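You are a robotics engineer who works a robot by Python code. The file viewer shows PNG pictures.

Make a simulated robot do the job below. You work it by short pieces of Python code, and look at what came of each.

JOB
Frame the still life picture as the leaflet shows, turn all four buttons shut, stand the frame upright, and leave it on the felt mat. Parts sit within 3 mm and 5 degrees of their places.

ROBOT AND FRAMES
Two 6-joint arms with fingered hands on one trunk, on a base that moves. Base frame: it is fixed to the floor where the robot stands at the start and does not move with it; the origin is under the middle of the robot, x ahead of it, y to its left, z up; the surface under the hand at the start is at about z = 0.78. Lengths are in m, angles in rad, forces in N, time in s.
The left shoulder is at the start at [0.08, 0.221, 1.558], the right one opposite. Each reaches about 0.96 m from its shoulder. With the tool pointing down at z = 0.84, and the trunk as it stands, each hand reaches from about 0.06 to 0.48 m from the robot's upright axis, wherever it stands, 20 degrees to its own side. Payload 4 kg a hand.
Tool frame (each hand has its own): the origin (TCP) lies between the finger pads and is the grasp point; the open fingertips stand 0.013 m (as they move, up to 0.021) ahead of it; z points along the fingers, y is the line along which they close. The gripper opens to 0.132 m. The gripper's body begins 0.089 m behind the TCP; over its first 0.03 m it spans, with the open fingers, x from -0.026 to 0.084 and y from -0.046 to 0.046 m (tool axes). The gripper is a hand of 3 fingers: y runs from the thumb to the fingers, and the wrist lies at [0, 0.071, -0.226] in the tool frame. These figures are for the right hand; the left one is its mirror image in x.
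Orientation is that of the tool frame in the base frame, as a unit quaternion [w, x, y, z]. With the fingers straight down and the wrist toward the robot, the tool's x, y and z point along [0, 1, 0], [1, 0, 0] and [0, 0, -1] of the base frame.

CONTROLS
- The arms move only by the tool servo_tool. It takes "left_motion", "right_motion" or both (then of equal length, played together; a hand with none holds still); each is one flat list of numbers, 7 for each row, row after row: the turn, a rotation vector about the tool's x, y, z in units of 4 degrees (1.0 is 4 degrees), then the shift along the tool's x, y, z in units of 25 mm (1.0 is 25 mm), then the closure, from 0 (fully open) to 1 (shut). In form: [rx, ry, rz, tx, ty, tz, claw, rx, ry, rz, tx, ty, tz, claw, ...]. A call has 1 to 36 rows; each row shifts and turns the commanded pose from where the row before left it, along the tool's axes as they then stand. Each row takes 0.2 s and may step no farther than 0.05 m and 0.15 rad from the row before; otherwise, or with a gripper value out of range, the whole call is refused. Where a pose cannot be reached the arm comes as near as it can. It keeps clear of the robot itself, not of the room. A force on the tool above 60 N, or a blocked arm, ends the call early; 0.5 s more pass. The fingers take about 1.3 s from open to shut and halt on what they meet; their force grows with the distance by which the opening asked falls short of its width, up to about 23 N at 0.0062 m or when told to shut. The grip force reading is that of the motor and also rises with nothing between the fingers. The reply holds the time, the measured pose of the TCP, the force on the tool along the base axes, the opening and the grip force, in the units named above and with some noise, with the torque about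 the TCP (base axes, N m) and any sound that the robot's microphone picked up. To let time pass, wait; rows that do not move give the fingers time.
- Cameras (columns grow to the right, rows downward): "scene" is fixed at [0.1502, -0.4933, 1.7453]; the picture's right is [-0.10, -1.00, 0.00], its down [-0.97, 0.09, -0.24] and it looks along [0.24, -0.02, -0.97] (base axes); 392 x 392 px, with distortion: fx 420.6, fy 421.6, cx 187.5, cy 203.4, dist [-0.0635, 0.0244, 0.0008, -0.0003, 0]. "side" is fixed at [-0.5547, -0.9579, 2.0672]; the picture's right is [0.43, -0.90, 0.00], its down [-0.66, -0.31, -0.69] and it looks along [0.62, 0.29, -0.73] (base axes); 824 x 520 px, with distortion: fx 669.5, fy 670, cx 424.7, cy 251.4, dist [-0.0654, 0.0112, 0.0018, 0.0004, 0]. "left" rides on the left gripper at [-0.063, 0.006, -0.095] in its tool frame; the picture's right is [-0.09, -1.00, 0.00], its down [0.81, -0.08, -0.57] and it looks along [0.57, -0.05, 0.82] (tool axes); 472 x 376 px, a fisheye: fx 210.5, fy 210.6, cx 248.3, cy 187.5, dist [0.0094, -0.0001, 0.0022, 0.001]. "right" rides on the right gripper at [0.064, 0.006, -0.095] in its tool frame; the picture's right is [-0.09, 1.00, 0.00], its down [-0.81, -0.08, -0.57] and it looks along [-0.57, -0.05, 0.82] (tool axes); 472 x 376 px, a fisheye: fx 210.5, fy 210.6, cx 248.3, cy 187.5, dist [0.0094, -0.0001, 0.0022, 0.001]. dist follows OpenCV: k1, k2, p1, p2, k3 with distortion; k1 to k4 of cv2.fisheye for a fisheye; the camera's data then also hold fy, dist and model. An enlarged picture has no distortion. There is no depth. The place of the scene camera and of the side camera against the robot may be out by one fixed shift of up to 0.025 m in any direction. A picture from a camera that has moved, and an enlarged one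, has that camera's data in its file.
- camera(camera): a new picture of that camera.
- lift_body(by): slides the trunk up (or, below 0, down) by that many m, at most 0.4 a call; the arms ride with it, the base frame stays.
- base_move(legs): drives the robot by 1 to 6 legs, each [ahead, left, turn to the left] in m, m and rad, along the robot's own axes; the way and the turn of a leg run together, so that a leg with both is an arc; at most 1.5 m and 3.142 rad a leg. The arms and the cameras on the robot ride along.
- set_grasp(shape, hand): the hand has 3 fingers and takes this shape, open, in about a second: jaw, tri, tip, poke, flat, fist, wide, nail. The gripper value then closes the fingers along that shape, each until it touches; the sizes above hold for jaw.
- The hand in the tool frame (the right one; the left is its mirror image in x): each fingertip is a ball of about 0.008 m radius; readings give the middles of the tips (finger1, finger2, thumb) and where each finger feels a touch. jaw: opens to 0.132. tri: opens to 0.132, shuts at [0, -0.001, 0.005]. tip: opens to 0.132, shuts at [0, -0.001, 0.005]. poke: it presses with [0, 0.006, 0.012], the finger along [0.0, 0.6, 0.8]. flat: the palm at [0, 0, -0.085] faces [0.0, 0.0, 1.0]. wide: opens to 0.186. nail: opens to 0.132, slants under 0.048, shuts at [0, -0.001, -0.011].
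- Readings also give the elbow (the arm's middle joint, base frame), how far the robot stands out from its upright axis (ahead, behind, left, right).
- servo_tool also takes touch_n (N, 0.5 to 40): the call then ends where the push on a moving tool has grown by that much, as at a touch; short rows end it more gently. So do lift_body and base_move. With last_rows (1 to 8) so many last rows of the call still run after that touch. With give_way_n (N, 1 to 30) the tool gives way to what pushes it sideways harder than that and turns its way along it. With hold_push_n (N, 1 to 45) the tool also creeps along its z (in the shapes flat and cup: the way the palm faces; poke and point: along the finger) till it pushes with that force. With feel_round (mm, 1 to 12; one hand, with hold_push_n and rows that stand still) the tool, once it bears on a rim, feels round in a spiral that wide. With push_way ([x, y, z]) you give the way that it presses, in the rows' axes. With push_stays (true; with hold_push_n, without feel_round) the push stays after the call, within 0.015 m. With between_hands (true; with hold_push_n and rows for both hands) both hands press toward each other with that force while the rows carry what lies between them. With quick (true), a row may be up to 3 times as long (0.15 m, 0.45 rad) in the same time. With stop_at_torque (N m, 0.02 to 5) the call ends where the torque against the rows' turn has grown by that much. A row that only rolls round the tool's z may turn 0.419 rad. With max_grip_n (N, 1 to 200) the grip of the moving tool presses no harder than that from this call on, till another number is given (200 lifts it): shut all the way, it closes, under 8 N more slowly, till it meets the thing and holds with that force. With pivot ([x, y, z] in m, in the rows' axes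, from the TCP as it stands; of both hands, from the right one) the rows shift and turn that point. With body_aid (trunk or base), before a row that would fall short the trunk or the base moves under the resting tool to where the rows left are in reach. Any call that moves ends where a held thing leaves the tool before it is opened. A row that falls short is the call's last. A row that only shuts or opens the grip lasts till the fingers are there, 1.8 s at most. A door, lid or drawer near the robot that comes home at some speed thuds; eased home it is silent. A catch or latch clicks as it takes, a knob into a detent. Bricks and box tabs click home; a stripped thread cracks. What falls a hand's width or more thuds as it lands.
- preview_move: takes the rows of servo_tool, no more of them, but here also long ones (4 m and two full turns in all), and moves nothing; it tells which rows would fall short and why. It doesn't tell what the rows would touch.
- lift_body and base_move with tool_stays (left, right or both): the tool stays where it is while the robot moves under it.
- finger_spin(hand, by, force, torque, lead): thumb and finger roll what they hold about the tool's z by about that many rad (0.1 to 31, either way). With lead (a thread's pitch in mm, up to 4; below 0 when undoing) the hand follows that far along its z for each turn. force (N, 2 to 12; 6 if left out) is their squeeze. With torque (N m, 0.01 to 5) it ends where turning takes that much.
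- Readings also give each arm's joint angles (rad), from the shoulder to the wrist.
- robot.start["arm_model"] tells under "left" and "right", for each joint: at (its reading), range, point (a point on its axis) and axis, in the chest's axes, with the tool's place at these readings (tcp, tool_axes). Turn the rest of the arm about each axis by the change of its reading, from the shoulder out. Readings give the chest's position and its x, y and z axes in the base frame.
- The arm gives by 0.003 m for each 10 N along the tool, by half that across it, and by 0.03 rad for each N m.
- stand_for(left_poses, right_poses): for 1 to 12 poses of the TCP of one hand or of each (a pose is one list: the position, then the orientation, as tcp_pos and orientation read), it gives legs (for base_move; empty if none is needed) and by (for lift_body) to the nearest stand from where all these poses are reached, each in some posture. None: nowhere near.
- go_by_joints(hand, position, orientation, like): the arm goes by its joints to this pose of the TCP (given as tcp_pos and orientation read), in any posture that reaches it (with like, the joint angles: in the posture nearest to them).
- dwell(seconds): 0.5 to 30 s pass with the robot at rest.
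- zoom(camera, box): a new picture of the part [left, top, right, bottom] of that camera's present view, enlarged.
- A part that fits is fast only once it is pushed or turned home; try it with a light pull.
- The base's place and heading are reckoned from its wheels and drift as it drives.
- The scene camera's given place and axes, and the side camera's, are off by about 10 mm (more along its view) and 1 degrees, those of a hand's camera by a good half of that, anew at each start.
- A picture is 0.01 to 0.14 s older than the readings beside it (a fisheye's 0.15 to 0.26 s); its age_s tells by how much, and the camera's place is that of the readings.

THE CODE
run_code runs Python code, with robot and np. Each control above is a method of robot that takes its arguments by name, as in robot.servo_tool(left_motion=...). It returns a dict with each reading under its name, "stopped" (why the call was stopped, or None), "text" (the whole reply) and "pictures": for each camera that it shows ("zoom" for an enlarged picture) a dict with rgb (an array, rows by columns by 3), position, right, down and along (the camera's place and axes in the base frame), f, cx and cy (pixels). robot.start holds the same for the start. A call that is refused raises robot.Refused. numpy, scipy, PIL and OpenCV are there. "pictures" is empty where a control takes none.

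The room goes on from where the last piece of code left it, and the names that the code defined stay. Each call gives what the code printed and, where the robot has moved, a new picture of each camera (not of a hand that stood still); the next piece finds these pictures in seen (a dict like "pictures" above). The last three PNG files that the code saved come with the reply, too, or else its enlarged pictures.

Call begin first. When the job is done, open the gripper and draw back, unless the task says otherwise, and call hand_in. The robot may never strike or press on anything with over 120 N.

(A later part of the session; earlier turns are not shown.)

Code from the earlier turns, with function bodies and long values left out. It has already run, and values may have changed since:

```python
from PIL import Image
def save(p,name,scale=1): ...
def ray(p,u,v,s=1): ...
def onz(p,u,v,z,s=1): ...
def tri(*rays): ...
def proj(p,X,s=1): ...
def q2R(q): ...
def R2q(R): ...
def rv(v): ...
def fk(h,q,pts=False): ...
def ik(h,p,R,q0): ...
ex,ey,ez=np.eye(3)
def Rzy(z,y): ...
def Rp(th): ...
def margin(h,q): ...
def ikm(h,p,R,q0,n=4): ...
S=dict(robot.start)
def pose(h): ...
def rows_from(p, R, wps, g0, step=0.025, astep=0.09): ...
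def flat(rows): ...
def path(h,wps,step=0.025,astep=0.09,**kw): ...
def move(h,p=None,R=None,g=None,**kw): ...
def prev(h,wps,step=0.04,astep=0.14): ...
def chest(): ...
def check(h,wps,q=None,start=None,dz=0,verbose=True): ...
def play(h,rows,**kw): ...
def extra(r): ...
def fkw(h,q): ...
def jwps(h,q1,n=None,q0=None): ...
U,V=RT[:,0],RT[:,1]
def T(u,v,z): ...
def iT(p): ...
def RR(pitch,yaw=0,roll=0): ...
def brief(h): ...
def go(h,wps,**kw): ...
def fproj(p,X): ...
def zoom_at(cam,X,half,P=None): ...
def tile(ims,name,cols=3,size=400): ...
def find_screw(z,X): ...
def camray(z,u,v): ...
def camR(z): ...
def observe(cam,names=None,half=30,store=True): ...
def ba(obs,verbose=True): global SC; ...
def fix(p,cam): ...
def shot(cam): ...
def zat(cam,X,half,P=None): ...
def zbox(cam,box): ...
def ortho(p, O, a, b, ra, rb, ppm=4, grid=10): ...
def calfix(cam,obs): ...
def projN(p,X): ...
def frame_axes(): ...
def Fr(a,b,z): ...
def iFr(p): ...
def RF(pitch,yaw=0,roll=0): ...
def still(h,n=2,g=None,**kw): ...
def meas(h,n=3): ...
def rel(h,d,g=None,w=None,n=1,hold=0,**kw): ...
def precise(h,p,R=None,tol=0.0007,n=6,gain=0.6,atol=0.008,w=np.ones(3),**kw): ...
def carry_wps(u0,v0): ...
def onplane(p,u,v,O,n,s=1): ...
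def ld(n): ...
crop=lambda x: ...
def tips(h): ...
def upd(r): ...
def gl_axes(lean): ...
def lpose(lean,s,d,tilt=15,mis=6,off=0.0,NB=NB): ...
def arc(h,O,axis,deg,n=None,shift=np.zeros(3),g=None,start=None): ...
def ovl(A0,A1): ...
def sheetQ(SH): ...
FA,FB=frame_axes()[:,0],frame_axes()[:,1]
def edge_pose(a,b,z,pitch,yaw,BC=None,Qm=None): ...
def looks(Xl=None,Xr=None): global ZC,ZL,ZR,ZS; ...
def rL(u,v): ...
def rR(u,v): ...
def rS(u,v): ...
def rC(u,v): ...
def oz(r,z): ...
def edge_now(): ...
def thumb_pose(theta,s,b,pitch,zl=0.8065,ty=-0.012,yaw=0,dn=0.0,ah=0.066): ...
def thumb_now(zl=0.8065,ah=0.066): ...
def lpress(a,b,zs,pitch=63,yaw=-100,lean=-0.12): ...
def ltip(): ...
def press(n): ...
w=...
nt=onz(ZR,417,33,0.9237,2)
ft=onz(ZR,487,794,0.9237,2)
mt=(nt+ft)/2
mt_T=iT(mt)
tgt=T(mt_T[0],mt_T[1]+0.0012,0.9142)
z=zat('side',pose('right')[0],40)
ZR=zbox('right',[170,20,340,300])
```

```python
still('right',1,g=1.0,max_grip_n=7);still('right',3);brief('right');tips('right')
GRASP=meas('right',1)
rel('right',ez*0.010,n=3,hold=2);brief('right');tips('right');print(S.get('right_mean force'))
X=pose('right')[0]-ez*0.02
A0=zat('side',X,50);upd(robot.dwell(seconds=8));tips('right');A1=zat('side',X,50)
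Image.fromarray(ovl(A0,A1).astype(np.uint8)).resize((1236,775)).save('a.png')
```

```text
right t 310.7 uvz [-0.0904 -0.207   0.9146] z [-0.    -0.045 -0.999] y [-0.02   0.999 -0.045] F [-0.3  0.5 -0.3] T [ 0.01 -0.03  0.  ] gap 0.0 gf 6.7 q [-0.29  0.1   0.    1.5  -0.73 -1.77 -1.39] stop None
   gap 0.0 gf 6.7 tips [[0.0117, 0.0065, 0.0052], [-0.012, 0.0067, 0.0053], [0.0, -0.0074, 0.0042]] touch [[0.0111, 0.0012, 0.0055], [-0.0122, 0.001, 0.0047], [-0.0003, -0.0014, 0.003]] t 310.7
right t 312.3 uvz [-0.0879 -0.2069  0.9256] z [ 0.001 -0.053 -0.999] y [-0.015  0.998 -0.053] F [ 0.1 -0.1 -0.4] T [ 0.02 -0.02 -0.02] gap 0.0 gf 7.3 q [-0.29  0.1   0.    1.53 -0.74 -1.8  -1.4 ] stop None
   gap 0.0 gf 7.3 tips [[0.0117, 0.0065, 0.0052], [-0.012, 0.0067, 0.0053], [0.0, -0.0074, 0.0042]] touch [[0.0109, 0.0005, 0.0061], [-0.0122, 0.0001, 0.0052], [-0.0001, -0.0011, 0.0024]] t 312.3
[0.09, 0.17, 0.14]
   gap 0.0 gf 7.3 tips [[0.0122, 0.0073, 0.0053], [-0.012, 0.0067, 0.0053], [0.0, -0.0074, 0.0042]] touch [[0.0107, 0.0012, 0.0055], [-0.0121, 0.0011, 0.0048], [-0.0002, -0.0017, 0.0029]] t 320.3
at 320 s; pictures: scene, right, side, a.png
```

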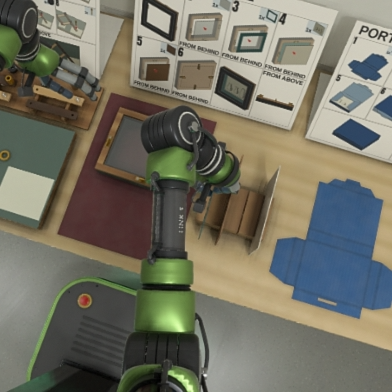

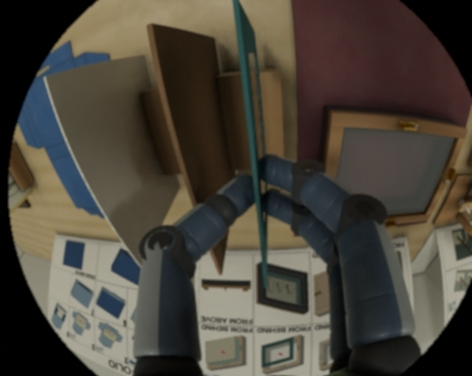

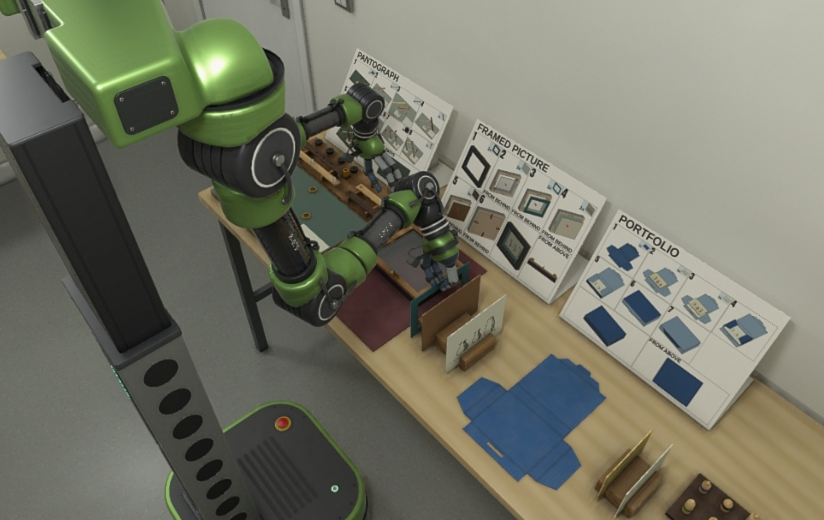

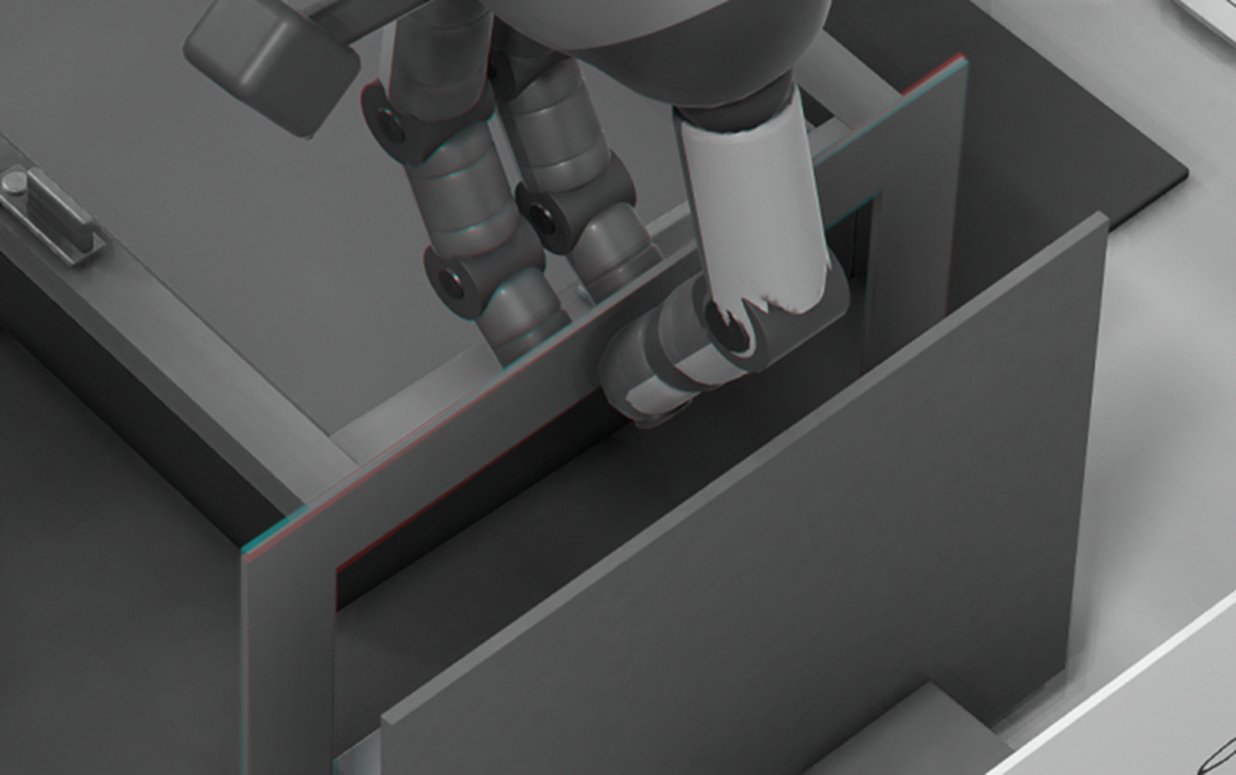

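```python
Gp,GRm=GRASP; SH=np.array([GRm.T@(c-Gp) for c in (nt-ez*0.1333,ft-ez*0.1333,nt,ft)]);print(SH)
Q=sheetQ(SH); Q=Rzy([0,0,1],[0,1,0])@rv(ey*np.arctan2(Q[0,2],Q[2,2]));BC=np.array([(SH[0][0]+SH[1][0])/2,0,(SH[0][2]+SH[1][2])/2]);print(Q,BC)
r=upd(robot.lift_body(by=0.035));rel('right',ez*0.01,n=2,hold=1);brief('right');tips('right')
w=[(T(-0.085,-0.17,0.971),RR(86,89),None),(T(-0.07,-0.10,0.972),rv(V*-0.1)@RR(80,75),None),(T(-0.05,-0.06,0.968),rv(V*-0.12)@RR(72,50),None),(Fr(-0.03,0,0.958),RF(66,22)@Q.T,None),edge_pose(0.04,0,0.84,60,9)+(None,)]
ok,q=check('right',w)
for p_,R_,g in w: print([iFr(p_+R_@c).round(3).tolist() for c in SH[:2]])
z=zat('side',pose('right')[0]-ez*0.05,70);save(z,'b.png')
```

```text
[[ 0.0915  0.0038  0.1243]
 [-0.0905  0.0039  0.124 ]
 [ 0.0917 -0.0022 -0.0089]
 [-0.0903 -0.0021 -0.0091]]
[[ 1.      0.     -0.0013]
 [ 0.      1.      0.    ]
 [ 0.0013  0.      1.    ]] [0.0005 0.     0.1242]
right t 322.3 uvz [-0.0898 -0.2074  0.9687] z [ 0.001 -0.053 -0.999] y [-0.015  0.998 -0.053] F [ 0.1  0.2 -0.8] T [-0.01 -0.03  0.01] gap 0.0 gf 7.1 q [-0.29  0.1   0.    1.57 -0.75 -1.82 -1.43] stop None
   gap 0.0 gf 7.1 tips [[0.0122, 0.0073, 0.0053], [-0.012, 0.0067, 0.0053], [0.0, -0.0074, 0.0042]] touch [[0.0106, 0.0006, 0.0052], [-0.0122, 0.0012, 0.0043], [0.0, -0.0013, 0.004]] t 322.3
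  chk right [ 0.381 -0.55   0.971] [-0.3   0.13  0.    1.55 -0.62 -1.85 -1.37] err 0.0 margin 0.16 jump 0.13
  chk right [ 0.423 -0.492  0.972] [-0.4   0.17  0.    1.51 -0.47 -1.9  -0.99] err 0.0 margin 0.11 jump 0.2
  chk right [ 0.457 -0.463  0.968] [-0.41  0.19  0.    1.47 -0.22 -1.9  -0.49] err 0.0 margin 0.09 jump 0.13
  chk right [ 0.469 -0.438  0.958] [-0.44  0.23  0.    1.39  0.02 -1.9   0.08] err 0.0 margin 0.09 jump 0.14
  chk right [ 0.473 -0.451  0.948] [-0.44  0.18  0.    1.42  0.06 -1.77  0.31] err 0.0 margin 0.17 jump 0.11
[[-0.156, -0.126, 0.847], [0.026, -0.126, 0.848]]
[[-0.12, -0.021, 0.843], [0.056, -0.066, 0.861]]
[[-0.061, 0.063, 0.847], [0.079, -0.052, 0.864]]
[[-0.014, 0.105, 0.846], [0.054, -0.063, 0.846]]
[[0.029, 0.09, 0.842], [0.058, -0.089, 0.842]]
at 322 s; pictures: scene, right, left, side, b.png
```

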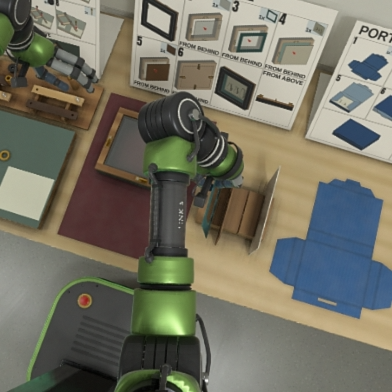

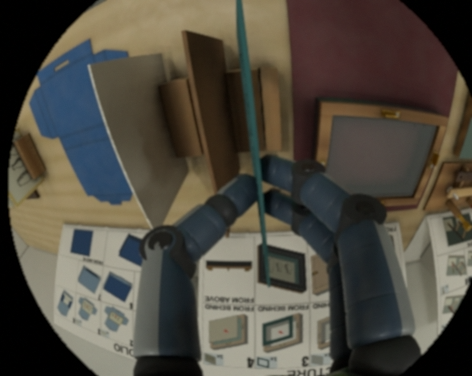

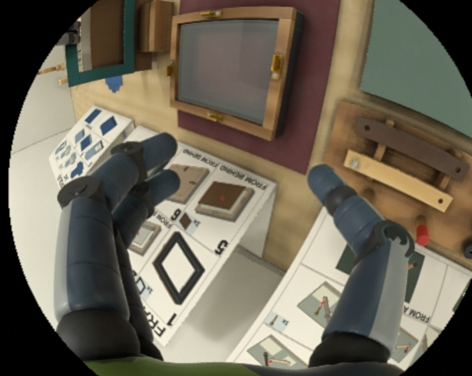

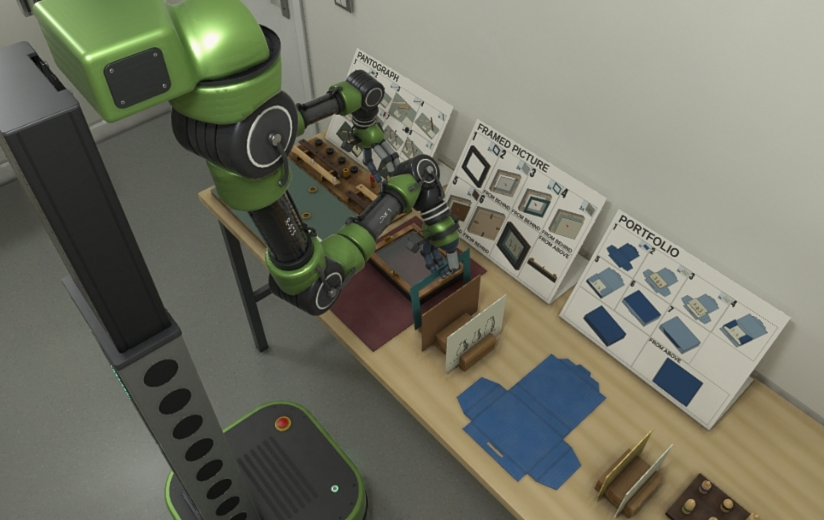

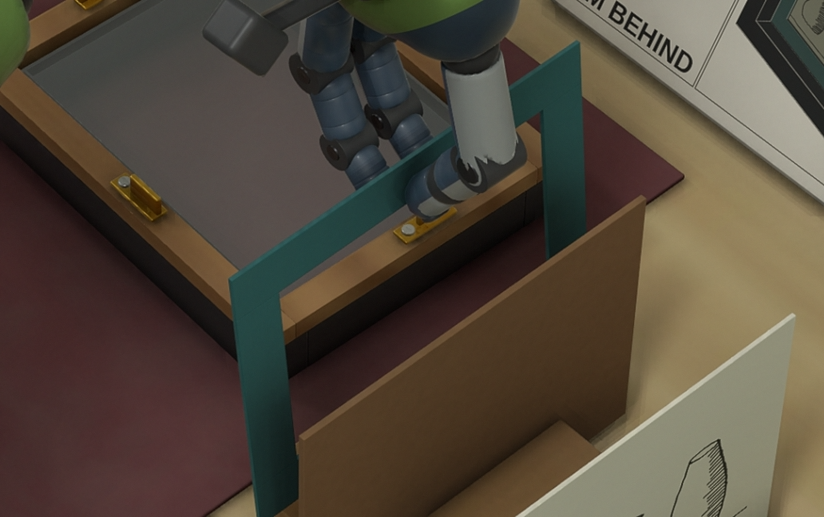

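```python
ZS=zat('side',pose('right')[0]-ez*0.06,85);save(ZS,'b.png',1.5)
ZC=zat('scene',pose('right')[0]-ez*0.06,55);save(ZC,'c.png',2.5)
ZR=zbox('right',[170,0,340,310]);save(ZR,'a.png',2)
p,R=pose('right')
for c in SH: print(proj(ZS,p+R@c,1.5),proj(ZC,p+R@c,2.5),proj(ZR,p+R@c,2))
```

```text
[408.3463 671.1862] [384.4765 907.9761] [452.1189 200.9902]
[817.3467 385.6305] [587.3833 233.2805] [480.2865 621.8797]
[403.5696 396.1567] [402.6521 811.6408] [405.5     45.8617]
[838.5148 108.003 ] [636.5706  35.5585] [483.892  853.7498]
at 322 s; pictures: b.png, c.png, a.png
```

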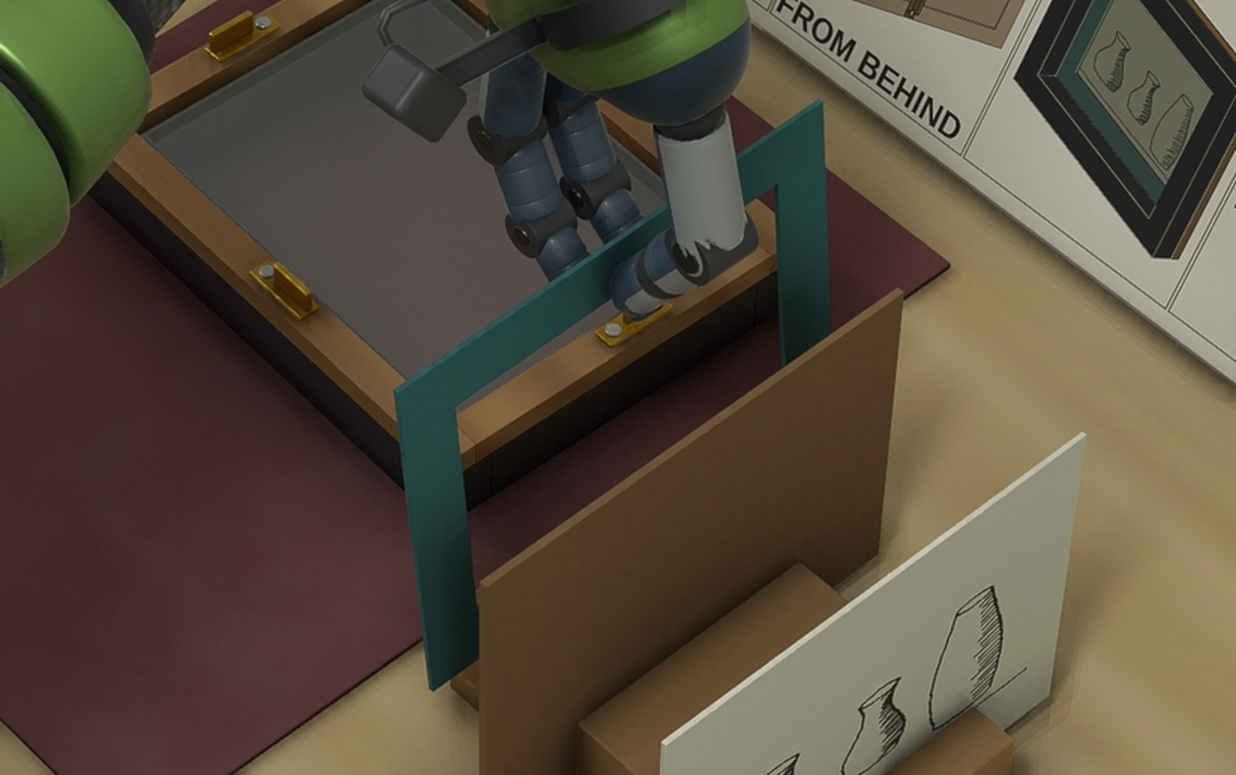

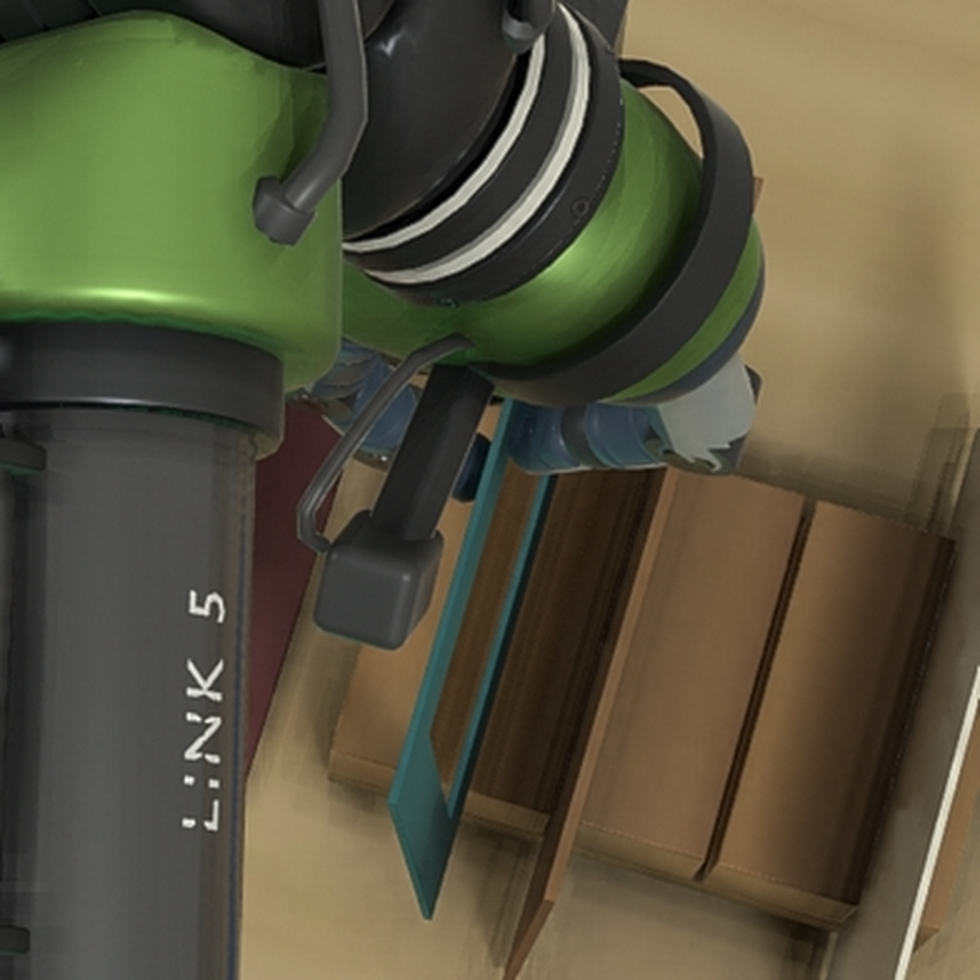

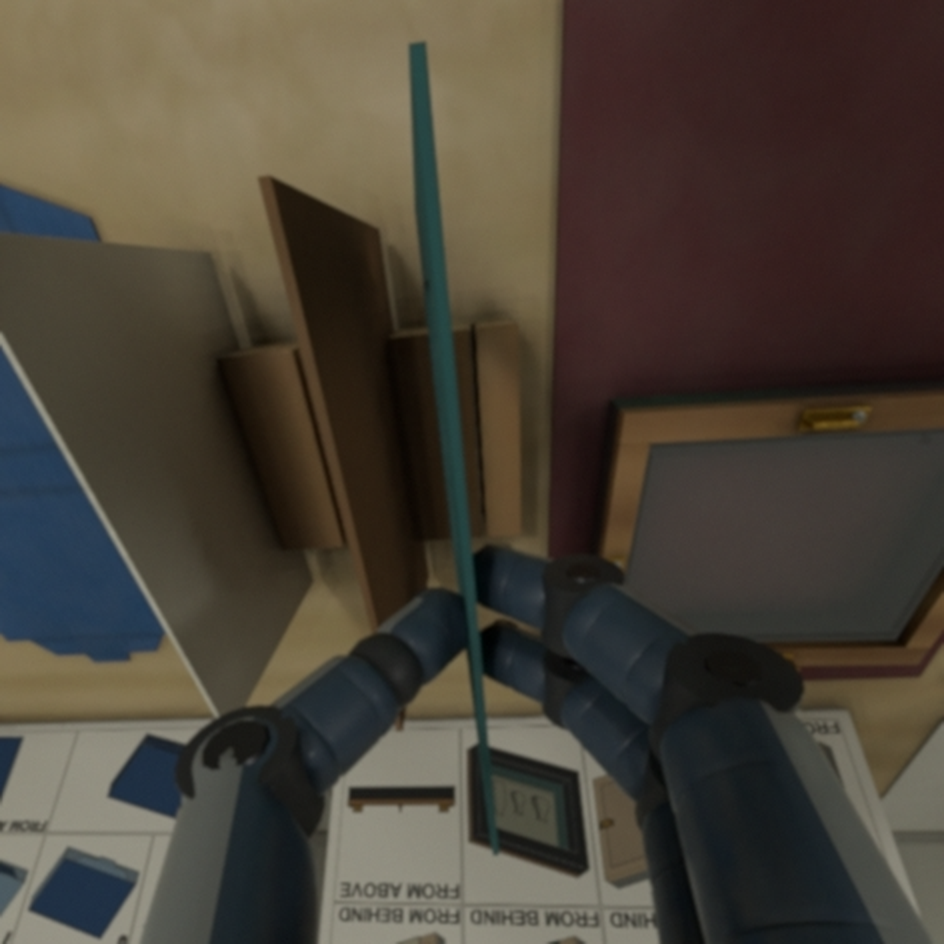

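```python
x,e=tri(ray(ZS,432,690,1.5),ray(ZC,427,918,2.5));p,R=pose('right');print(R.T@(x-p),e)
BC=np.array([0.0,-0.012,0.123])
w=[(T(-0.085,-0.17,0.972),RR(86,89),None),(T(-0.07,-0.10,0.974),rv(V*-0.1)@RR(80,75),None),(T(-0.05,-0.06,0.97),rv(V*-0.12)@RR(72,50),None),(Fr(-0.03,0,0.962),RF(66,22)@Q.T,None),edge_pose(0.04,0,0.838,58,9)+(None,)]
go('right',w,step=0.012,astep=0.06);tips('right')
go('left',[(Fr(0.045,0.158,0.917),RF(55,-88),0.45)]);robot.dwell(seconds=0.5)
looks(Fr(0.025,0.085,0.83),Fr(0.05,-0.085,0.83))
```

```text
[ 0.0908 -0.0069  0.1247] [0.0, 0.0]
right t 329.3 uvz [-0.0327 -0.0415  0.95  ] z [ 0.527  0.08  -0.846] y [0.838 0.119 0.533] F [ 0.4 -0.2  0. ] T [-0.03  0.01  0.03] gap 0.0 gf 7.1 q [-0.45  0.17  0.    1.44  0.04 -1.73  0.31] stop None
   gap 0.0 gf 7.1 tips [[0.0122, 0.0073, 0.0053], [-0.012, 0.0067, 0.0053], [0.0, -0.0074, 0.0042]] touch [[0.0105, -0.0003, 0.006], [-0.0123, 0.001, 0.0035], [0.0, -0.0006, 0.0039]] t 329.3
left t 330.2 uvz [0.0277 0.1237 0.9172] z [ 0.017 -0.574 -0.819] y [ 0.018 -0.818  0.574] F [-0.2 -1.   0.4] T [-0.03  0.01  0.02] gap 0.072 gf 0.0 q [-0.01  0.42  0.    0.97 -0.09 -1.39 -1.52] stop None
at 331 s; pictures: scene, right, left, side, a.png
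```

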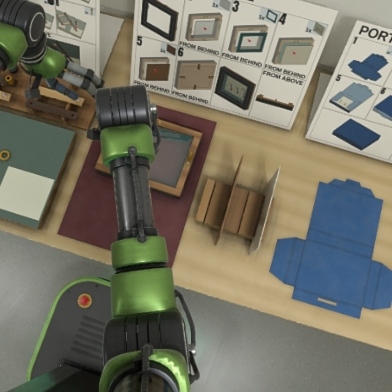

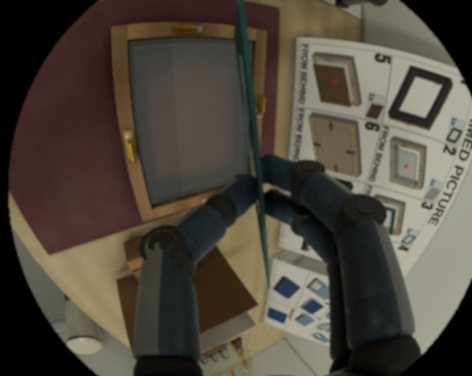

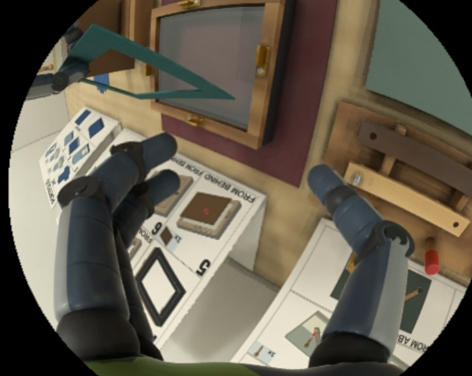

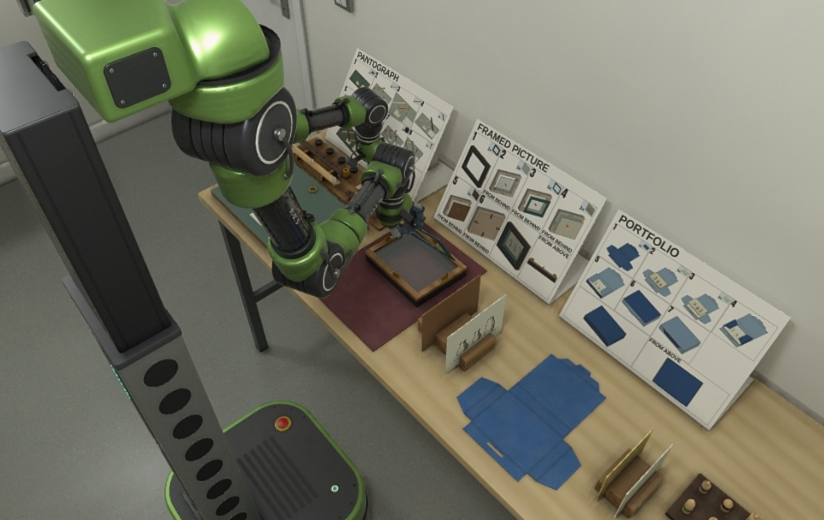

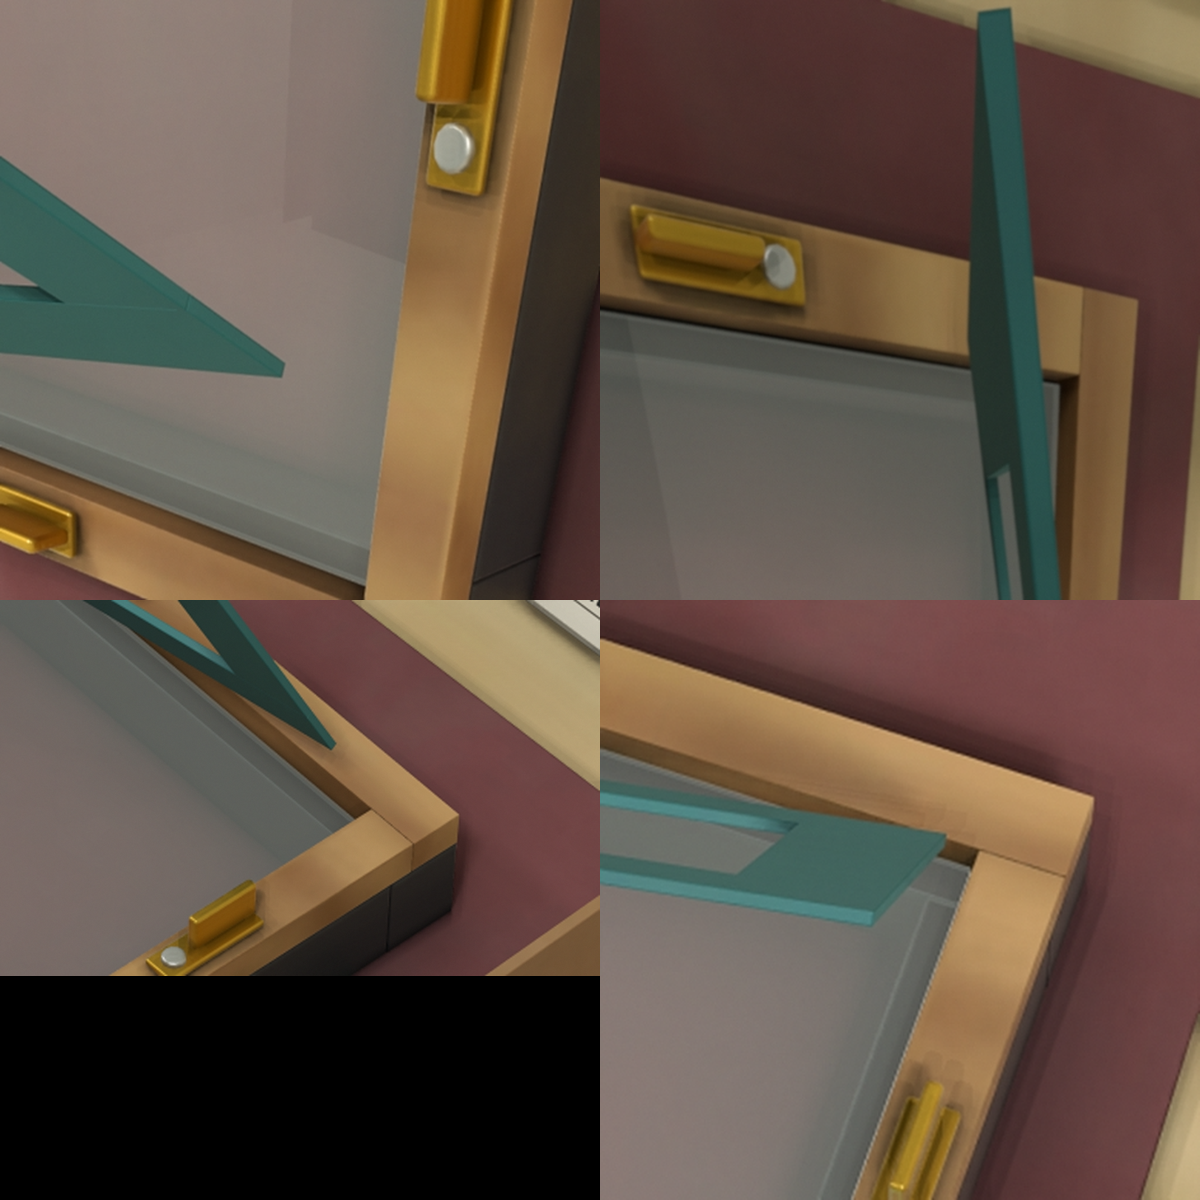

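```python
def edge_update(bl,br):
    global BC,EX
    p,R=pose('right');BC=R.T@((bl+br)/2-p);EX=R.T@(bl-br)/np.linalg.norm(bl-br)
    d=iFr(bl)-iFr(br);print('BL',iFr(bl),'BR',iFr(br),'len',round(np.linalg.norm(d),4),'yaw',round(np.degrees(np.arctan2(-d[0],d[1])),1),'BC',BC)
def edge_goto(a,b,z,yaw,dpitch=0.0):
    # pose that levels the lower edge, gives it this yaw and puts its middle at (a,b,z)
    p,R=pose('right');e=R@EX;t=frame_axes()@np.array([-np.sin(np.radians(yaw)),np.cos(np.radians(yaw)),0])
    ax=np.cross(e,t);R2=rv(t*np.radians(dpitch))@rv(ax/max(1e-9,np.linalg.norm(ax))*np.arcsin(np.linalg.norm(ax)))@R
    return Fr(a,b,z)-R2@BC,R2
br,e1_=tri(rS(332,747),rC(944,838));bl,e2_=tri(rL(284,364),rR(968,338));print(e1_,e2_)
edge_update(bl,br)
```

```text
[0.0, 0.0] [0.0008, 0.0008]
BL [0.0278 0.0881 0.8402] BR [ 0.0567 -0.0875  0.8439] len 0.1779 yaw 9.3 BC [ 0.0004 -0.01    0.1215]
at 331 s; pictures: none, as the robot has not moved
```

```python
r=upd(robot.lift_body(by=-0.04,tool_stays='both'));print(extra(r));brief('right');brief('left')
pz=edge_goto(0.042,0,0.8195,10.5)
move('right',*pz,step=0.005,astep=0.03,touch_n=2.5);precise('right',*pz,w=np.array([.3,1,.6]),n=4);tips('right');print(iFr(edge_now()))
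looks(Fr(0.025,0.085,0.82),Fr(0.05,-0.085,0.82))
```

```text
[]
right t 331.9 uvz [-0.0327 -0.0412  0.95  ] z [ 0.528  0.079 -0.846] y [0.837 0.119 0.534] F [-0.1 -0.   0.2] T [0.02 0.04 0.  ] gap 0.0 gf 7.2 q [-0.45  0.17  0.    1.55  0.04 -1.84  0.32] stop None
left t 331.9 uvz [0.0281 0.1239 0.9175] z [ 0.019 -0.572 -0.82 ] y [ 0.018 -0.82   0.573] F [ 0.2 -0.  -0.2] T [-0.05  0.02  0.  ] gap 0.072 gf 0.0 q [-0.01  0.39  0.    1.12 -0.09 -1.51 -1.53] stop None
right t 335.1 uvz [-0.0313 -0.0453  0.9276] z [ 0.524  0.105 -0.845] y [0.836 0.126 0.534] F [-0.1 -0.5 -0.3] T [ 0.02 -0.01 -0.01] gap 0.0 gf 6.4 q [-0.43  0.16  0.    1.49  0.05 -1.77  0.28] stop None
   gap 0.0 gf 6.4 tips [[0.0122, 0.0073, 0.0053], [-0.012, 0.0067, 0.0053], [0.0, -0.0074, 0.0042]] touch [[0.0115, 0.0011, 0.0048], [-0.0124, 0.0005, 0.0042], [0.0003, -0.001, 0.0044]] t 335.1
[ 0.043  -0.0005  0.8196]
at 335 s; pictures: scene, right, side, a.png
```

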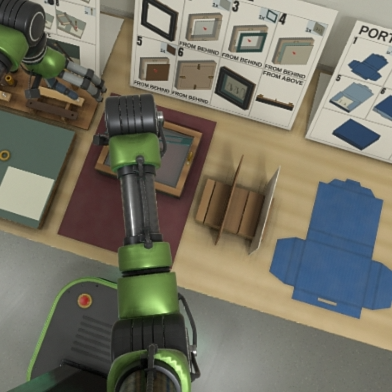

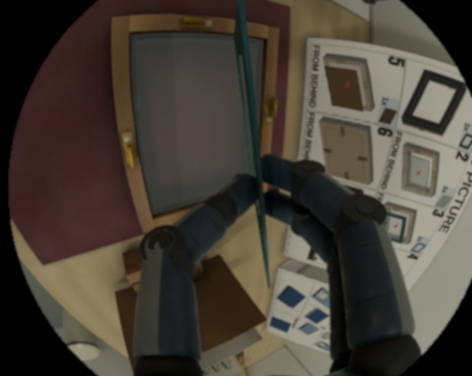

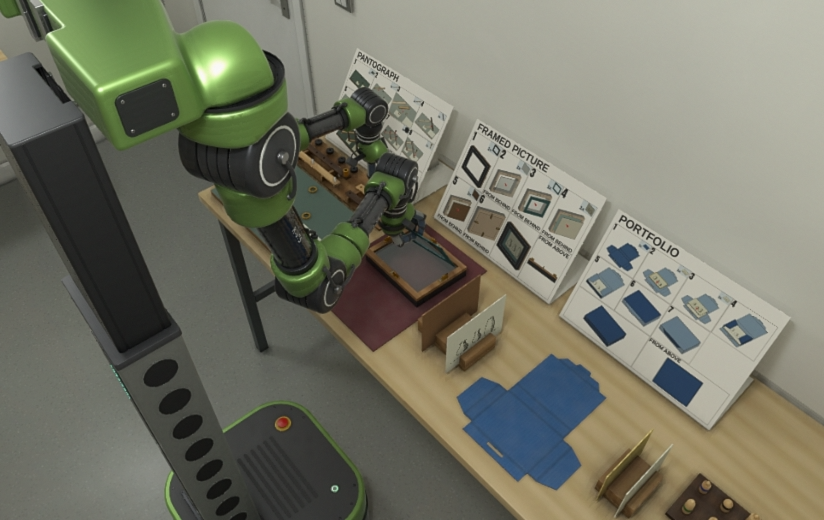

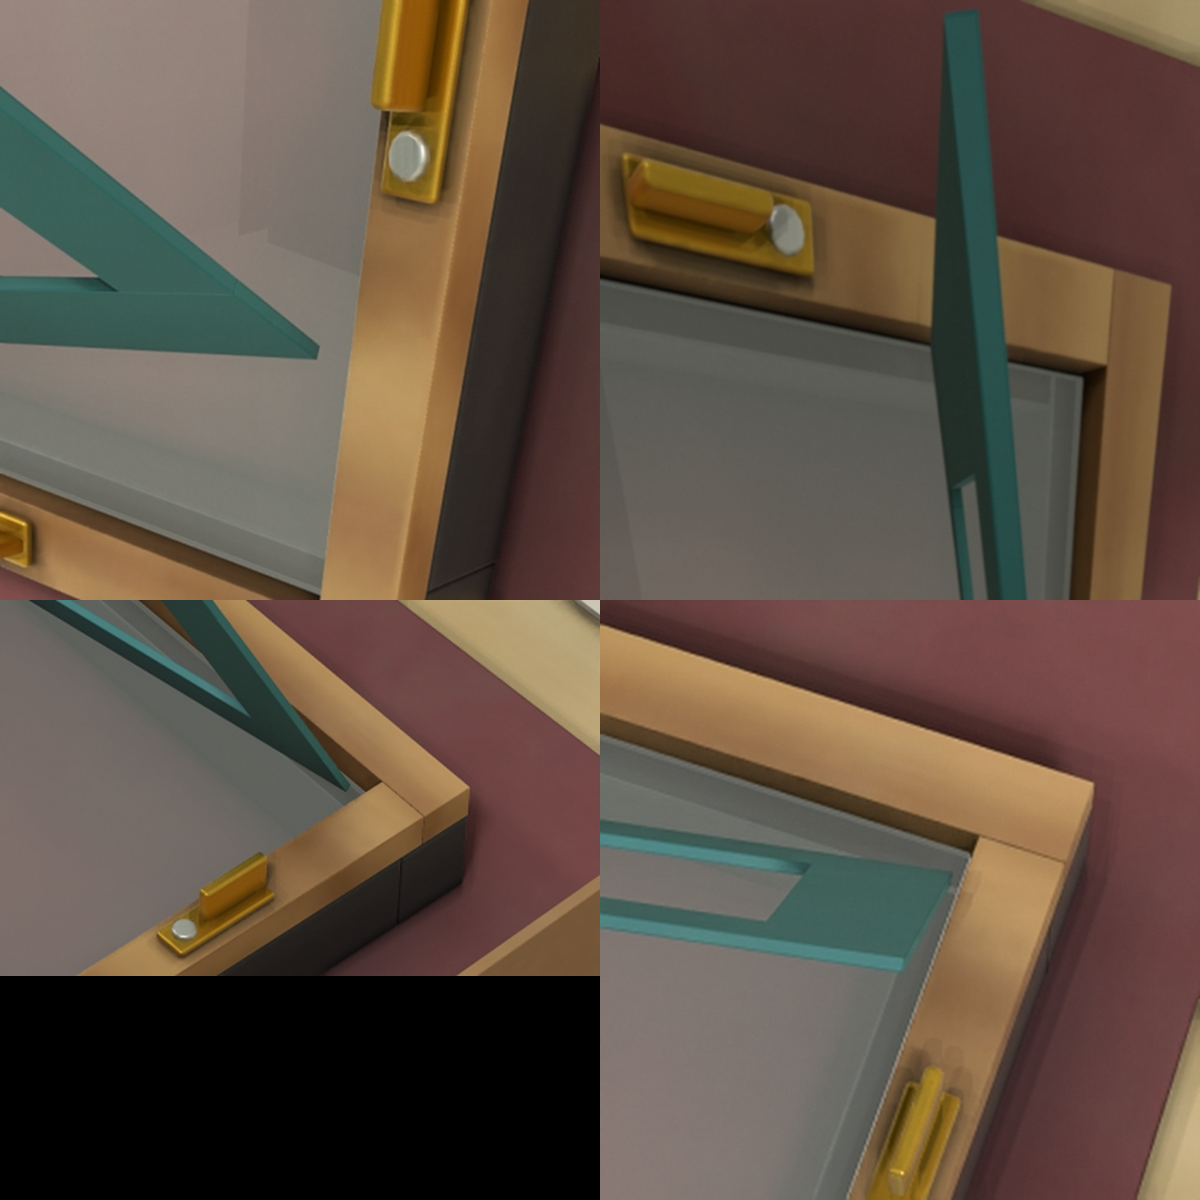

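```python
br,e1_=tri(rS(346,790),rC(952,877));bl,e2_=tri(rL(319,347),rR(931,350));print(e1_,e2_)
edge_update(bl,br)
c=iFr(edge_now())
rel('right',-FB*c[1]*0.8+ez*(0.8115-c[2]),n=5,touch_n=1.5);still('right',2);brief('right');print(S.get('right_mean force'),iFr(edge_now()))
looks(Fr(0.025,0.085,0.815),Fr(0.05,-0.085,0.815))
```

```text
[0.0001, 0.0001] [0.001, 0.001]
BL [0.0267 0.0868 0.82  ] BR [ 0.0579 -0.0887  0.82  ] len 0.1783 yaw 10.1 BC [ 0.0001 -0.0104  0.1208]
right t 337.0 uvz [-0.032  -0.0436  0.92  ] z [ 0.525  0.102 -0.845] y [0.836 0.126 0.534] F [-1.3  0.1  0. ] T [-0.03 -0.01 -0.02] gap 0.0 gf 7.2 q [-0.43  0.16  0.    1.46  0.05 -1.74  0.28] stop None
[0.01, 0.12, -0.18] [0.0417 0.0005 0.8124]
at 337 s; pictures: scene, right, side, a.png
```

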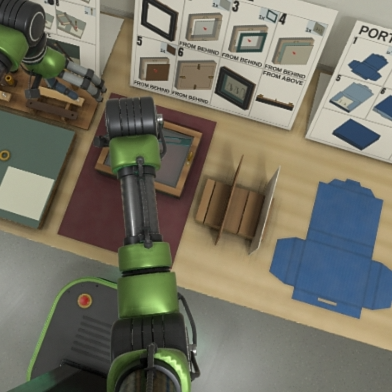

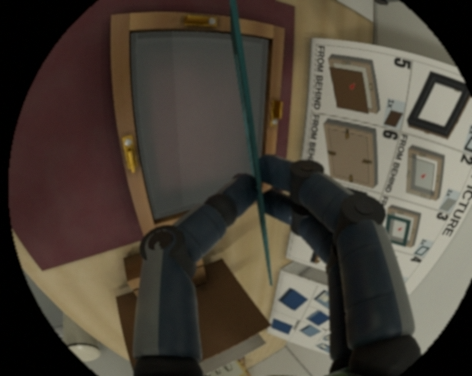

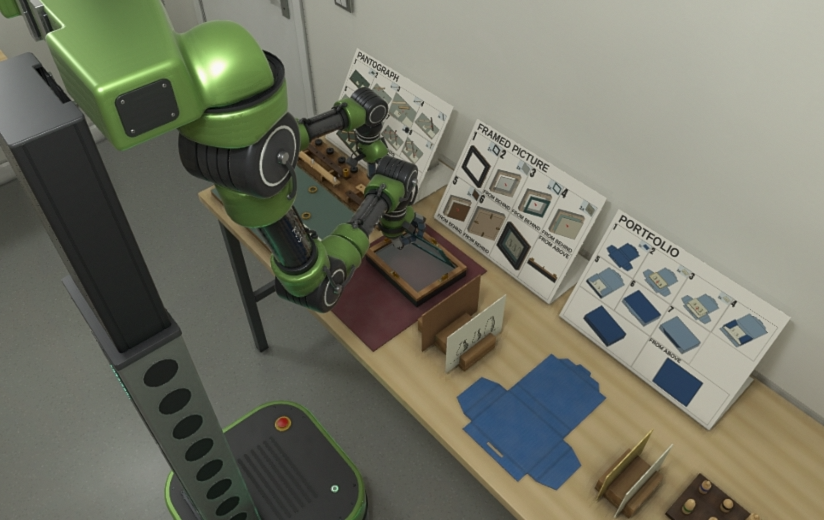

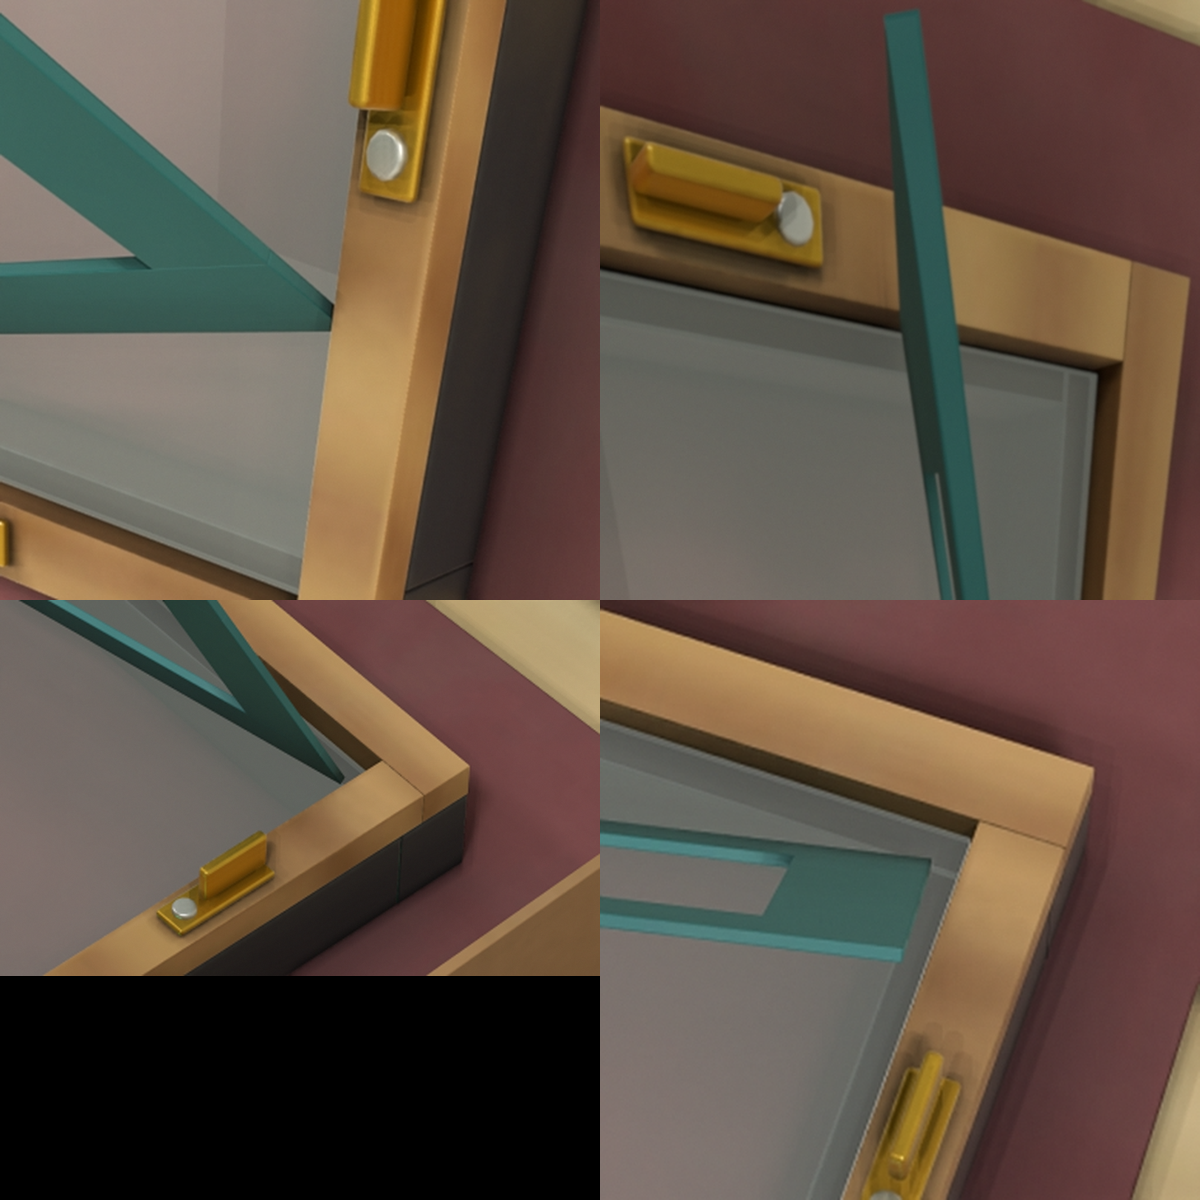

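```python
br,e1_=tri(rS(341,780),rC(931,863));print(iFr(br),e1_)
bl,e2_=tri(rL(358,322),rR(902,335));print(iFr(bl),e2_)
edge_update(bl,br)
pz=edge_goto(0.043,0.0,0.8105,9)
move('right',*pz,step=0.002,astep=0.015,touch_n=2.0);still('right',2);brief('right');print(S.get('right_mean force'),iFr(edge_now()))
looks(Fr(0.025,0.085,0.815),Fr(0.05,-0.085,0.815))
```

```text
[ 0.0604 -0.0846  0.8109] [0.0001, 0.0001]
[0.0241 0.0891 0.8083] [0.0015, 0.0015]
BL [0.0241 0.0891 0.8083] BR [ 0.0604 -0.0846  0.8109] len 0.1775 yaw 11.8 BC [ 0.0017 -0.0112  0.1236]
right t 338.7 uvz [-0.0318 -0.0473  0.9208] z [ 0.528  0.097 -0.844] y [0.841 0.077 0.535] F [0.3 0.3 0. ] T [0.   0.02 0.  ] gap 0.0 gf 7.3 q [-0.42  0.16  0.    1.48  0.08 -1.74  0.32] stop None
[0.13, 0.05, -0.27] [ 0.0429 -0.0015  0.8106]
at 339 s; pictures: scene, right, side, a.png
```

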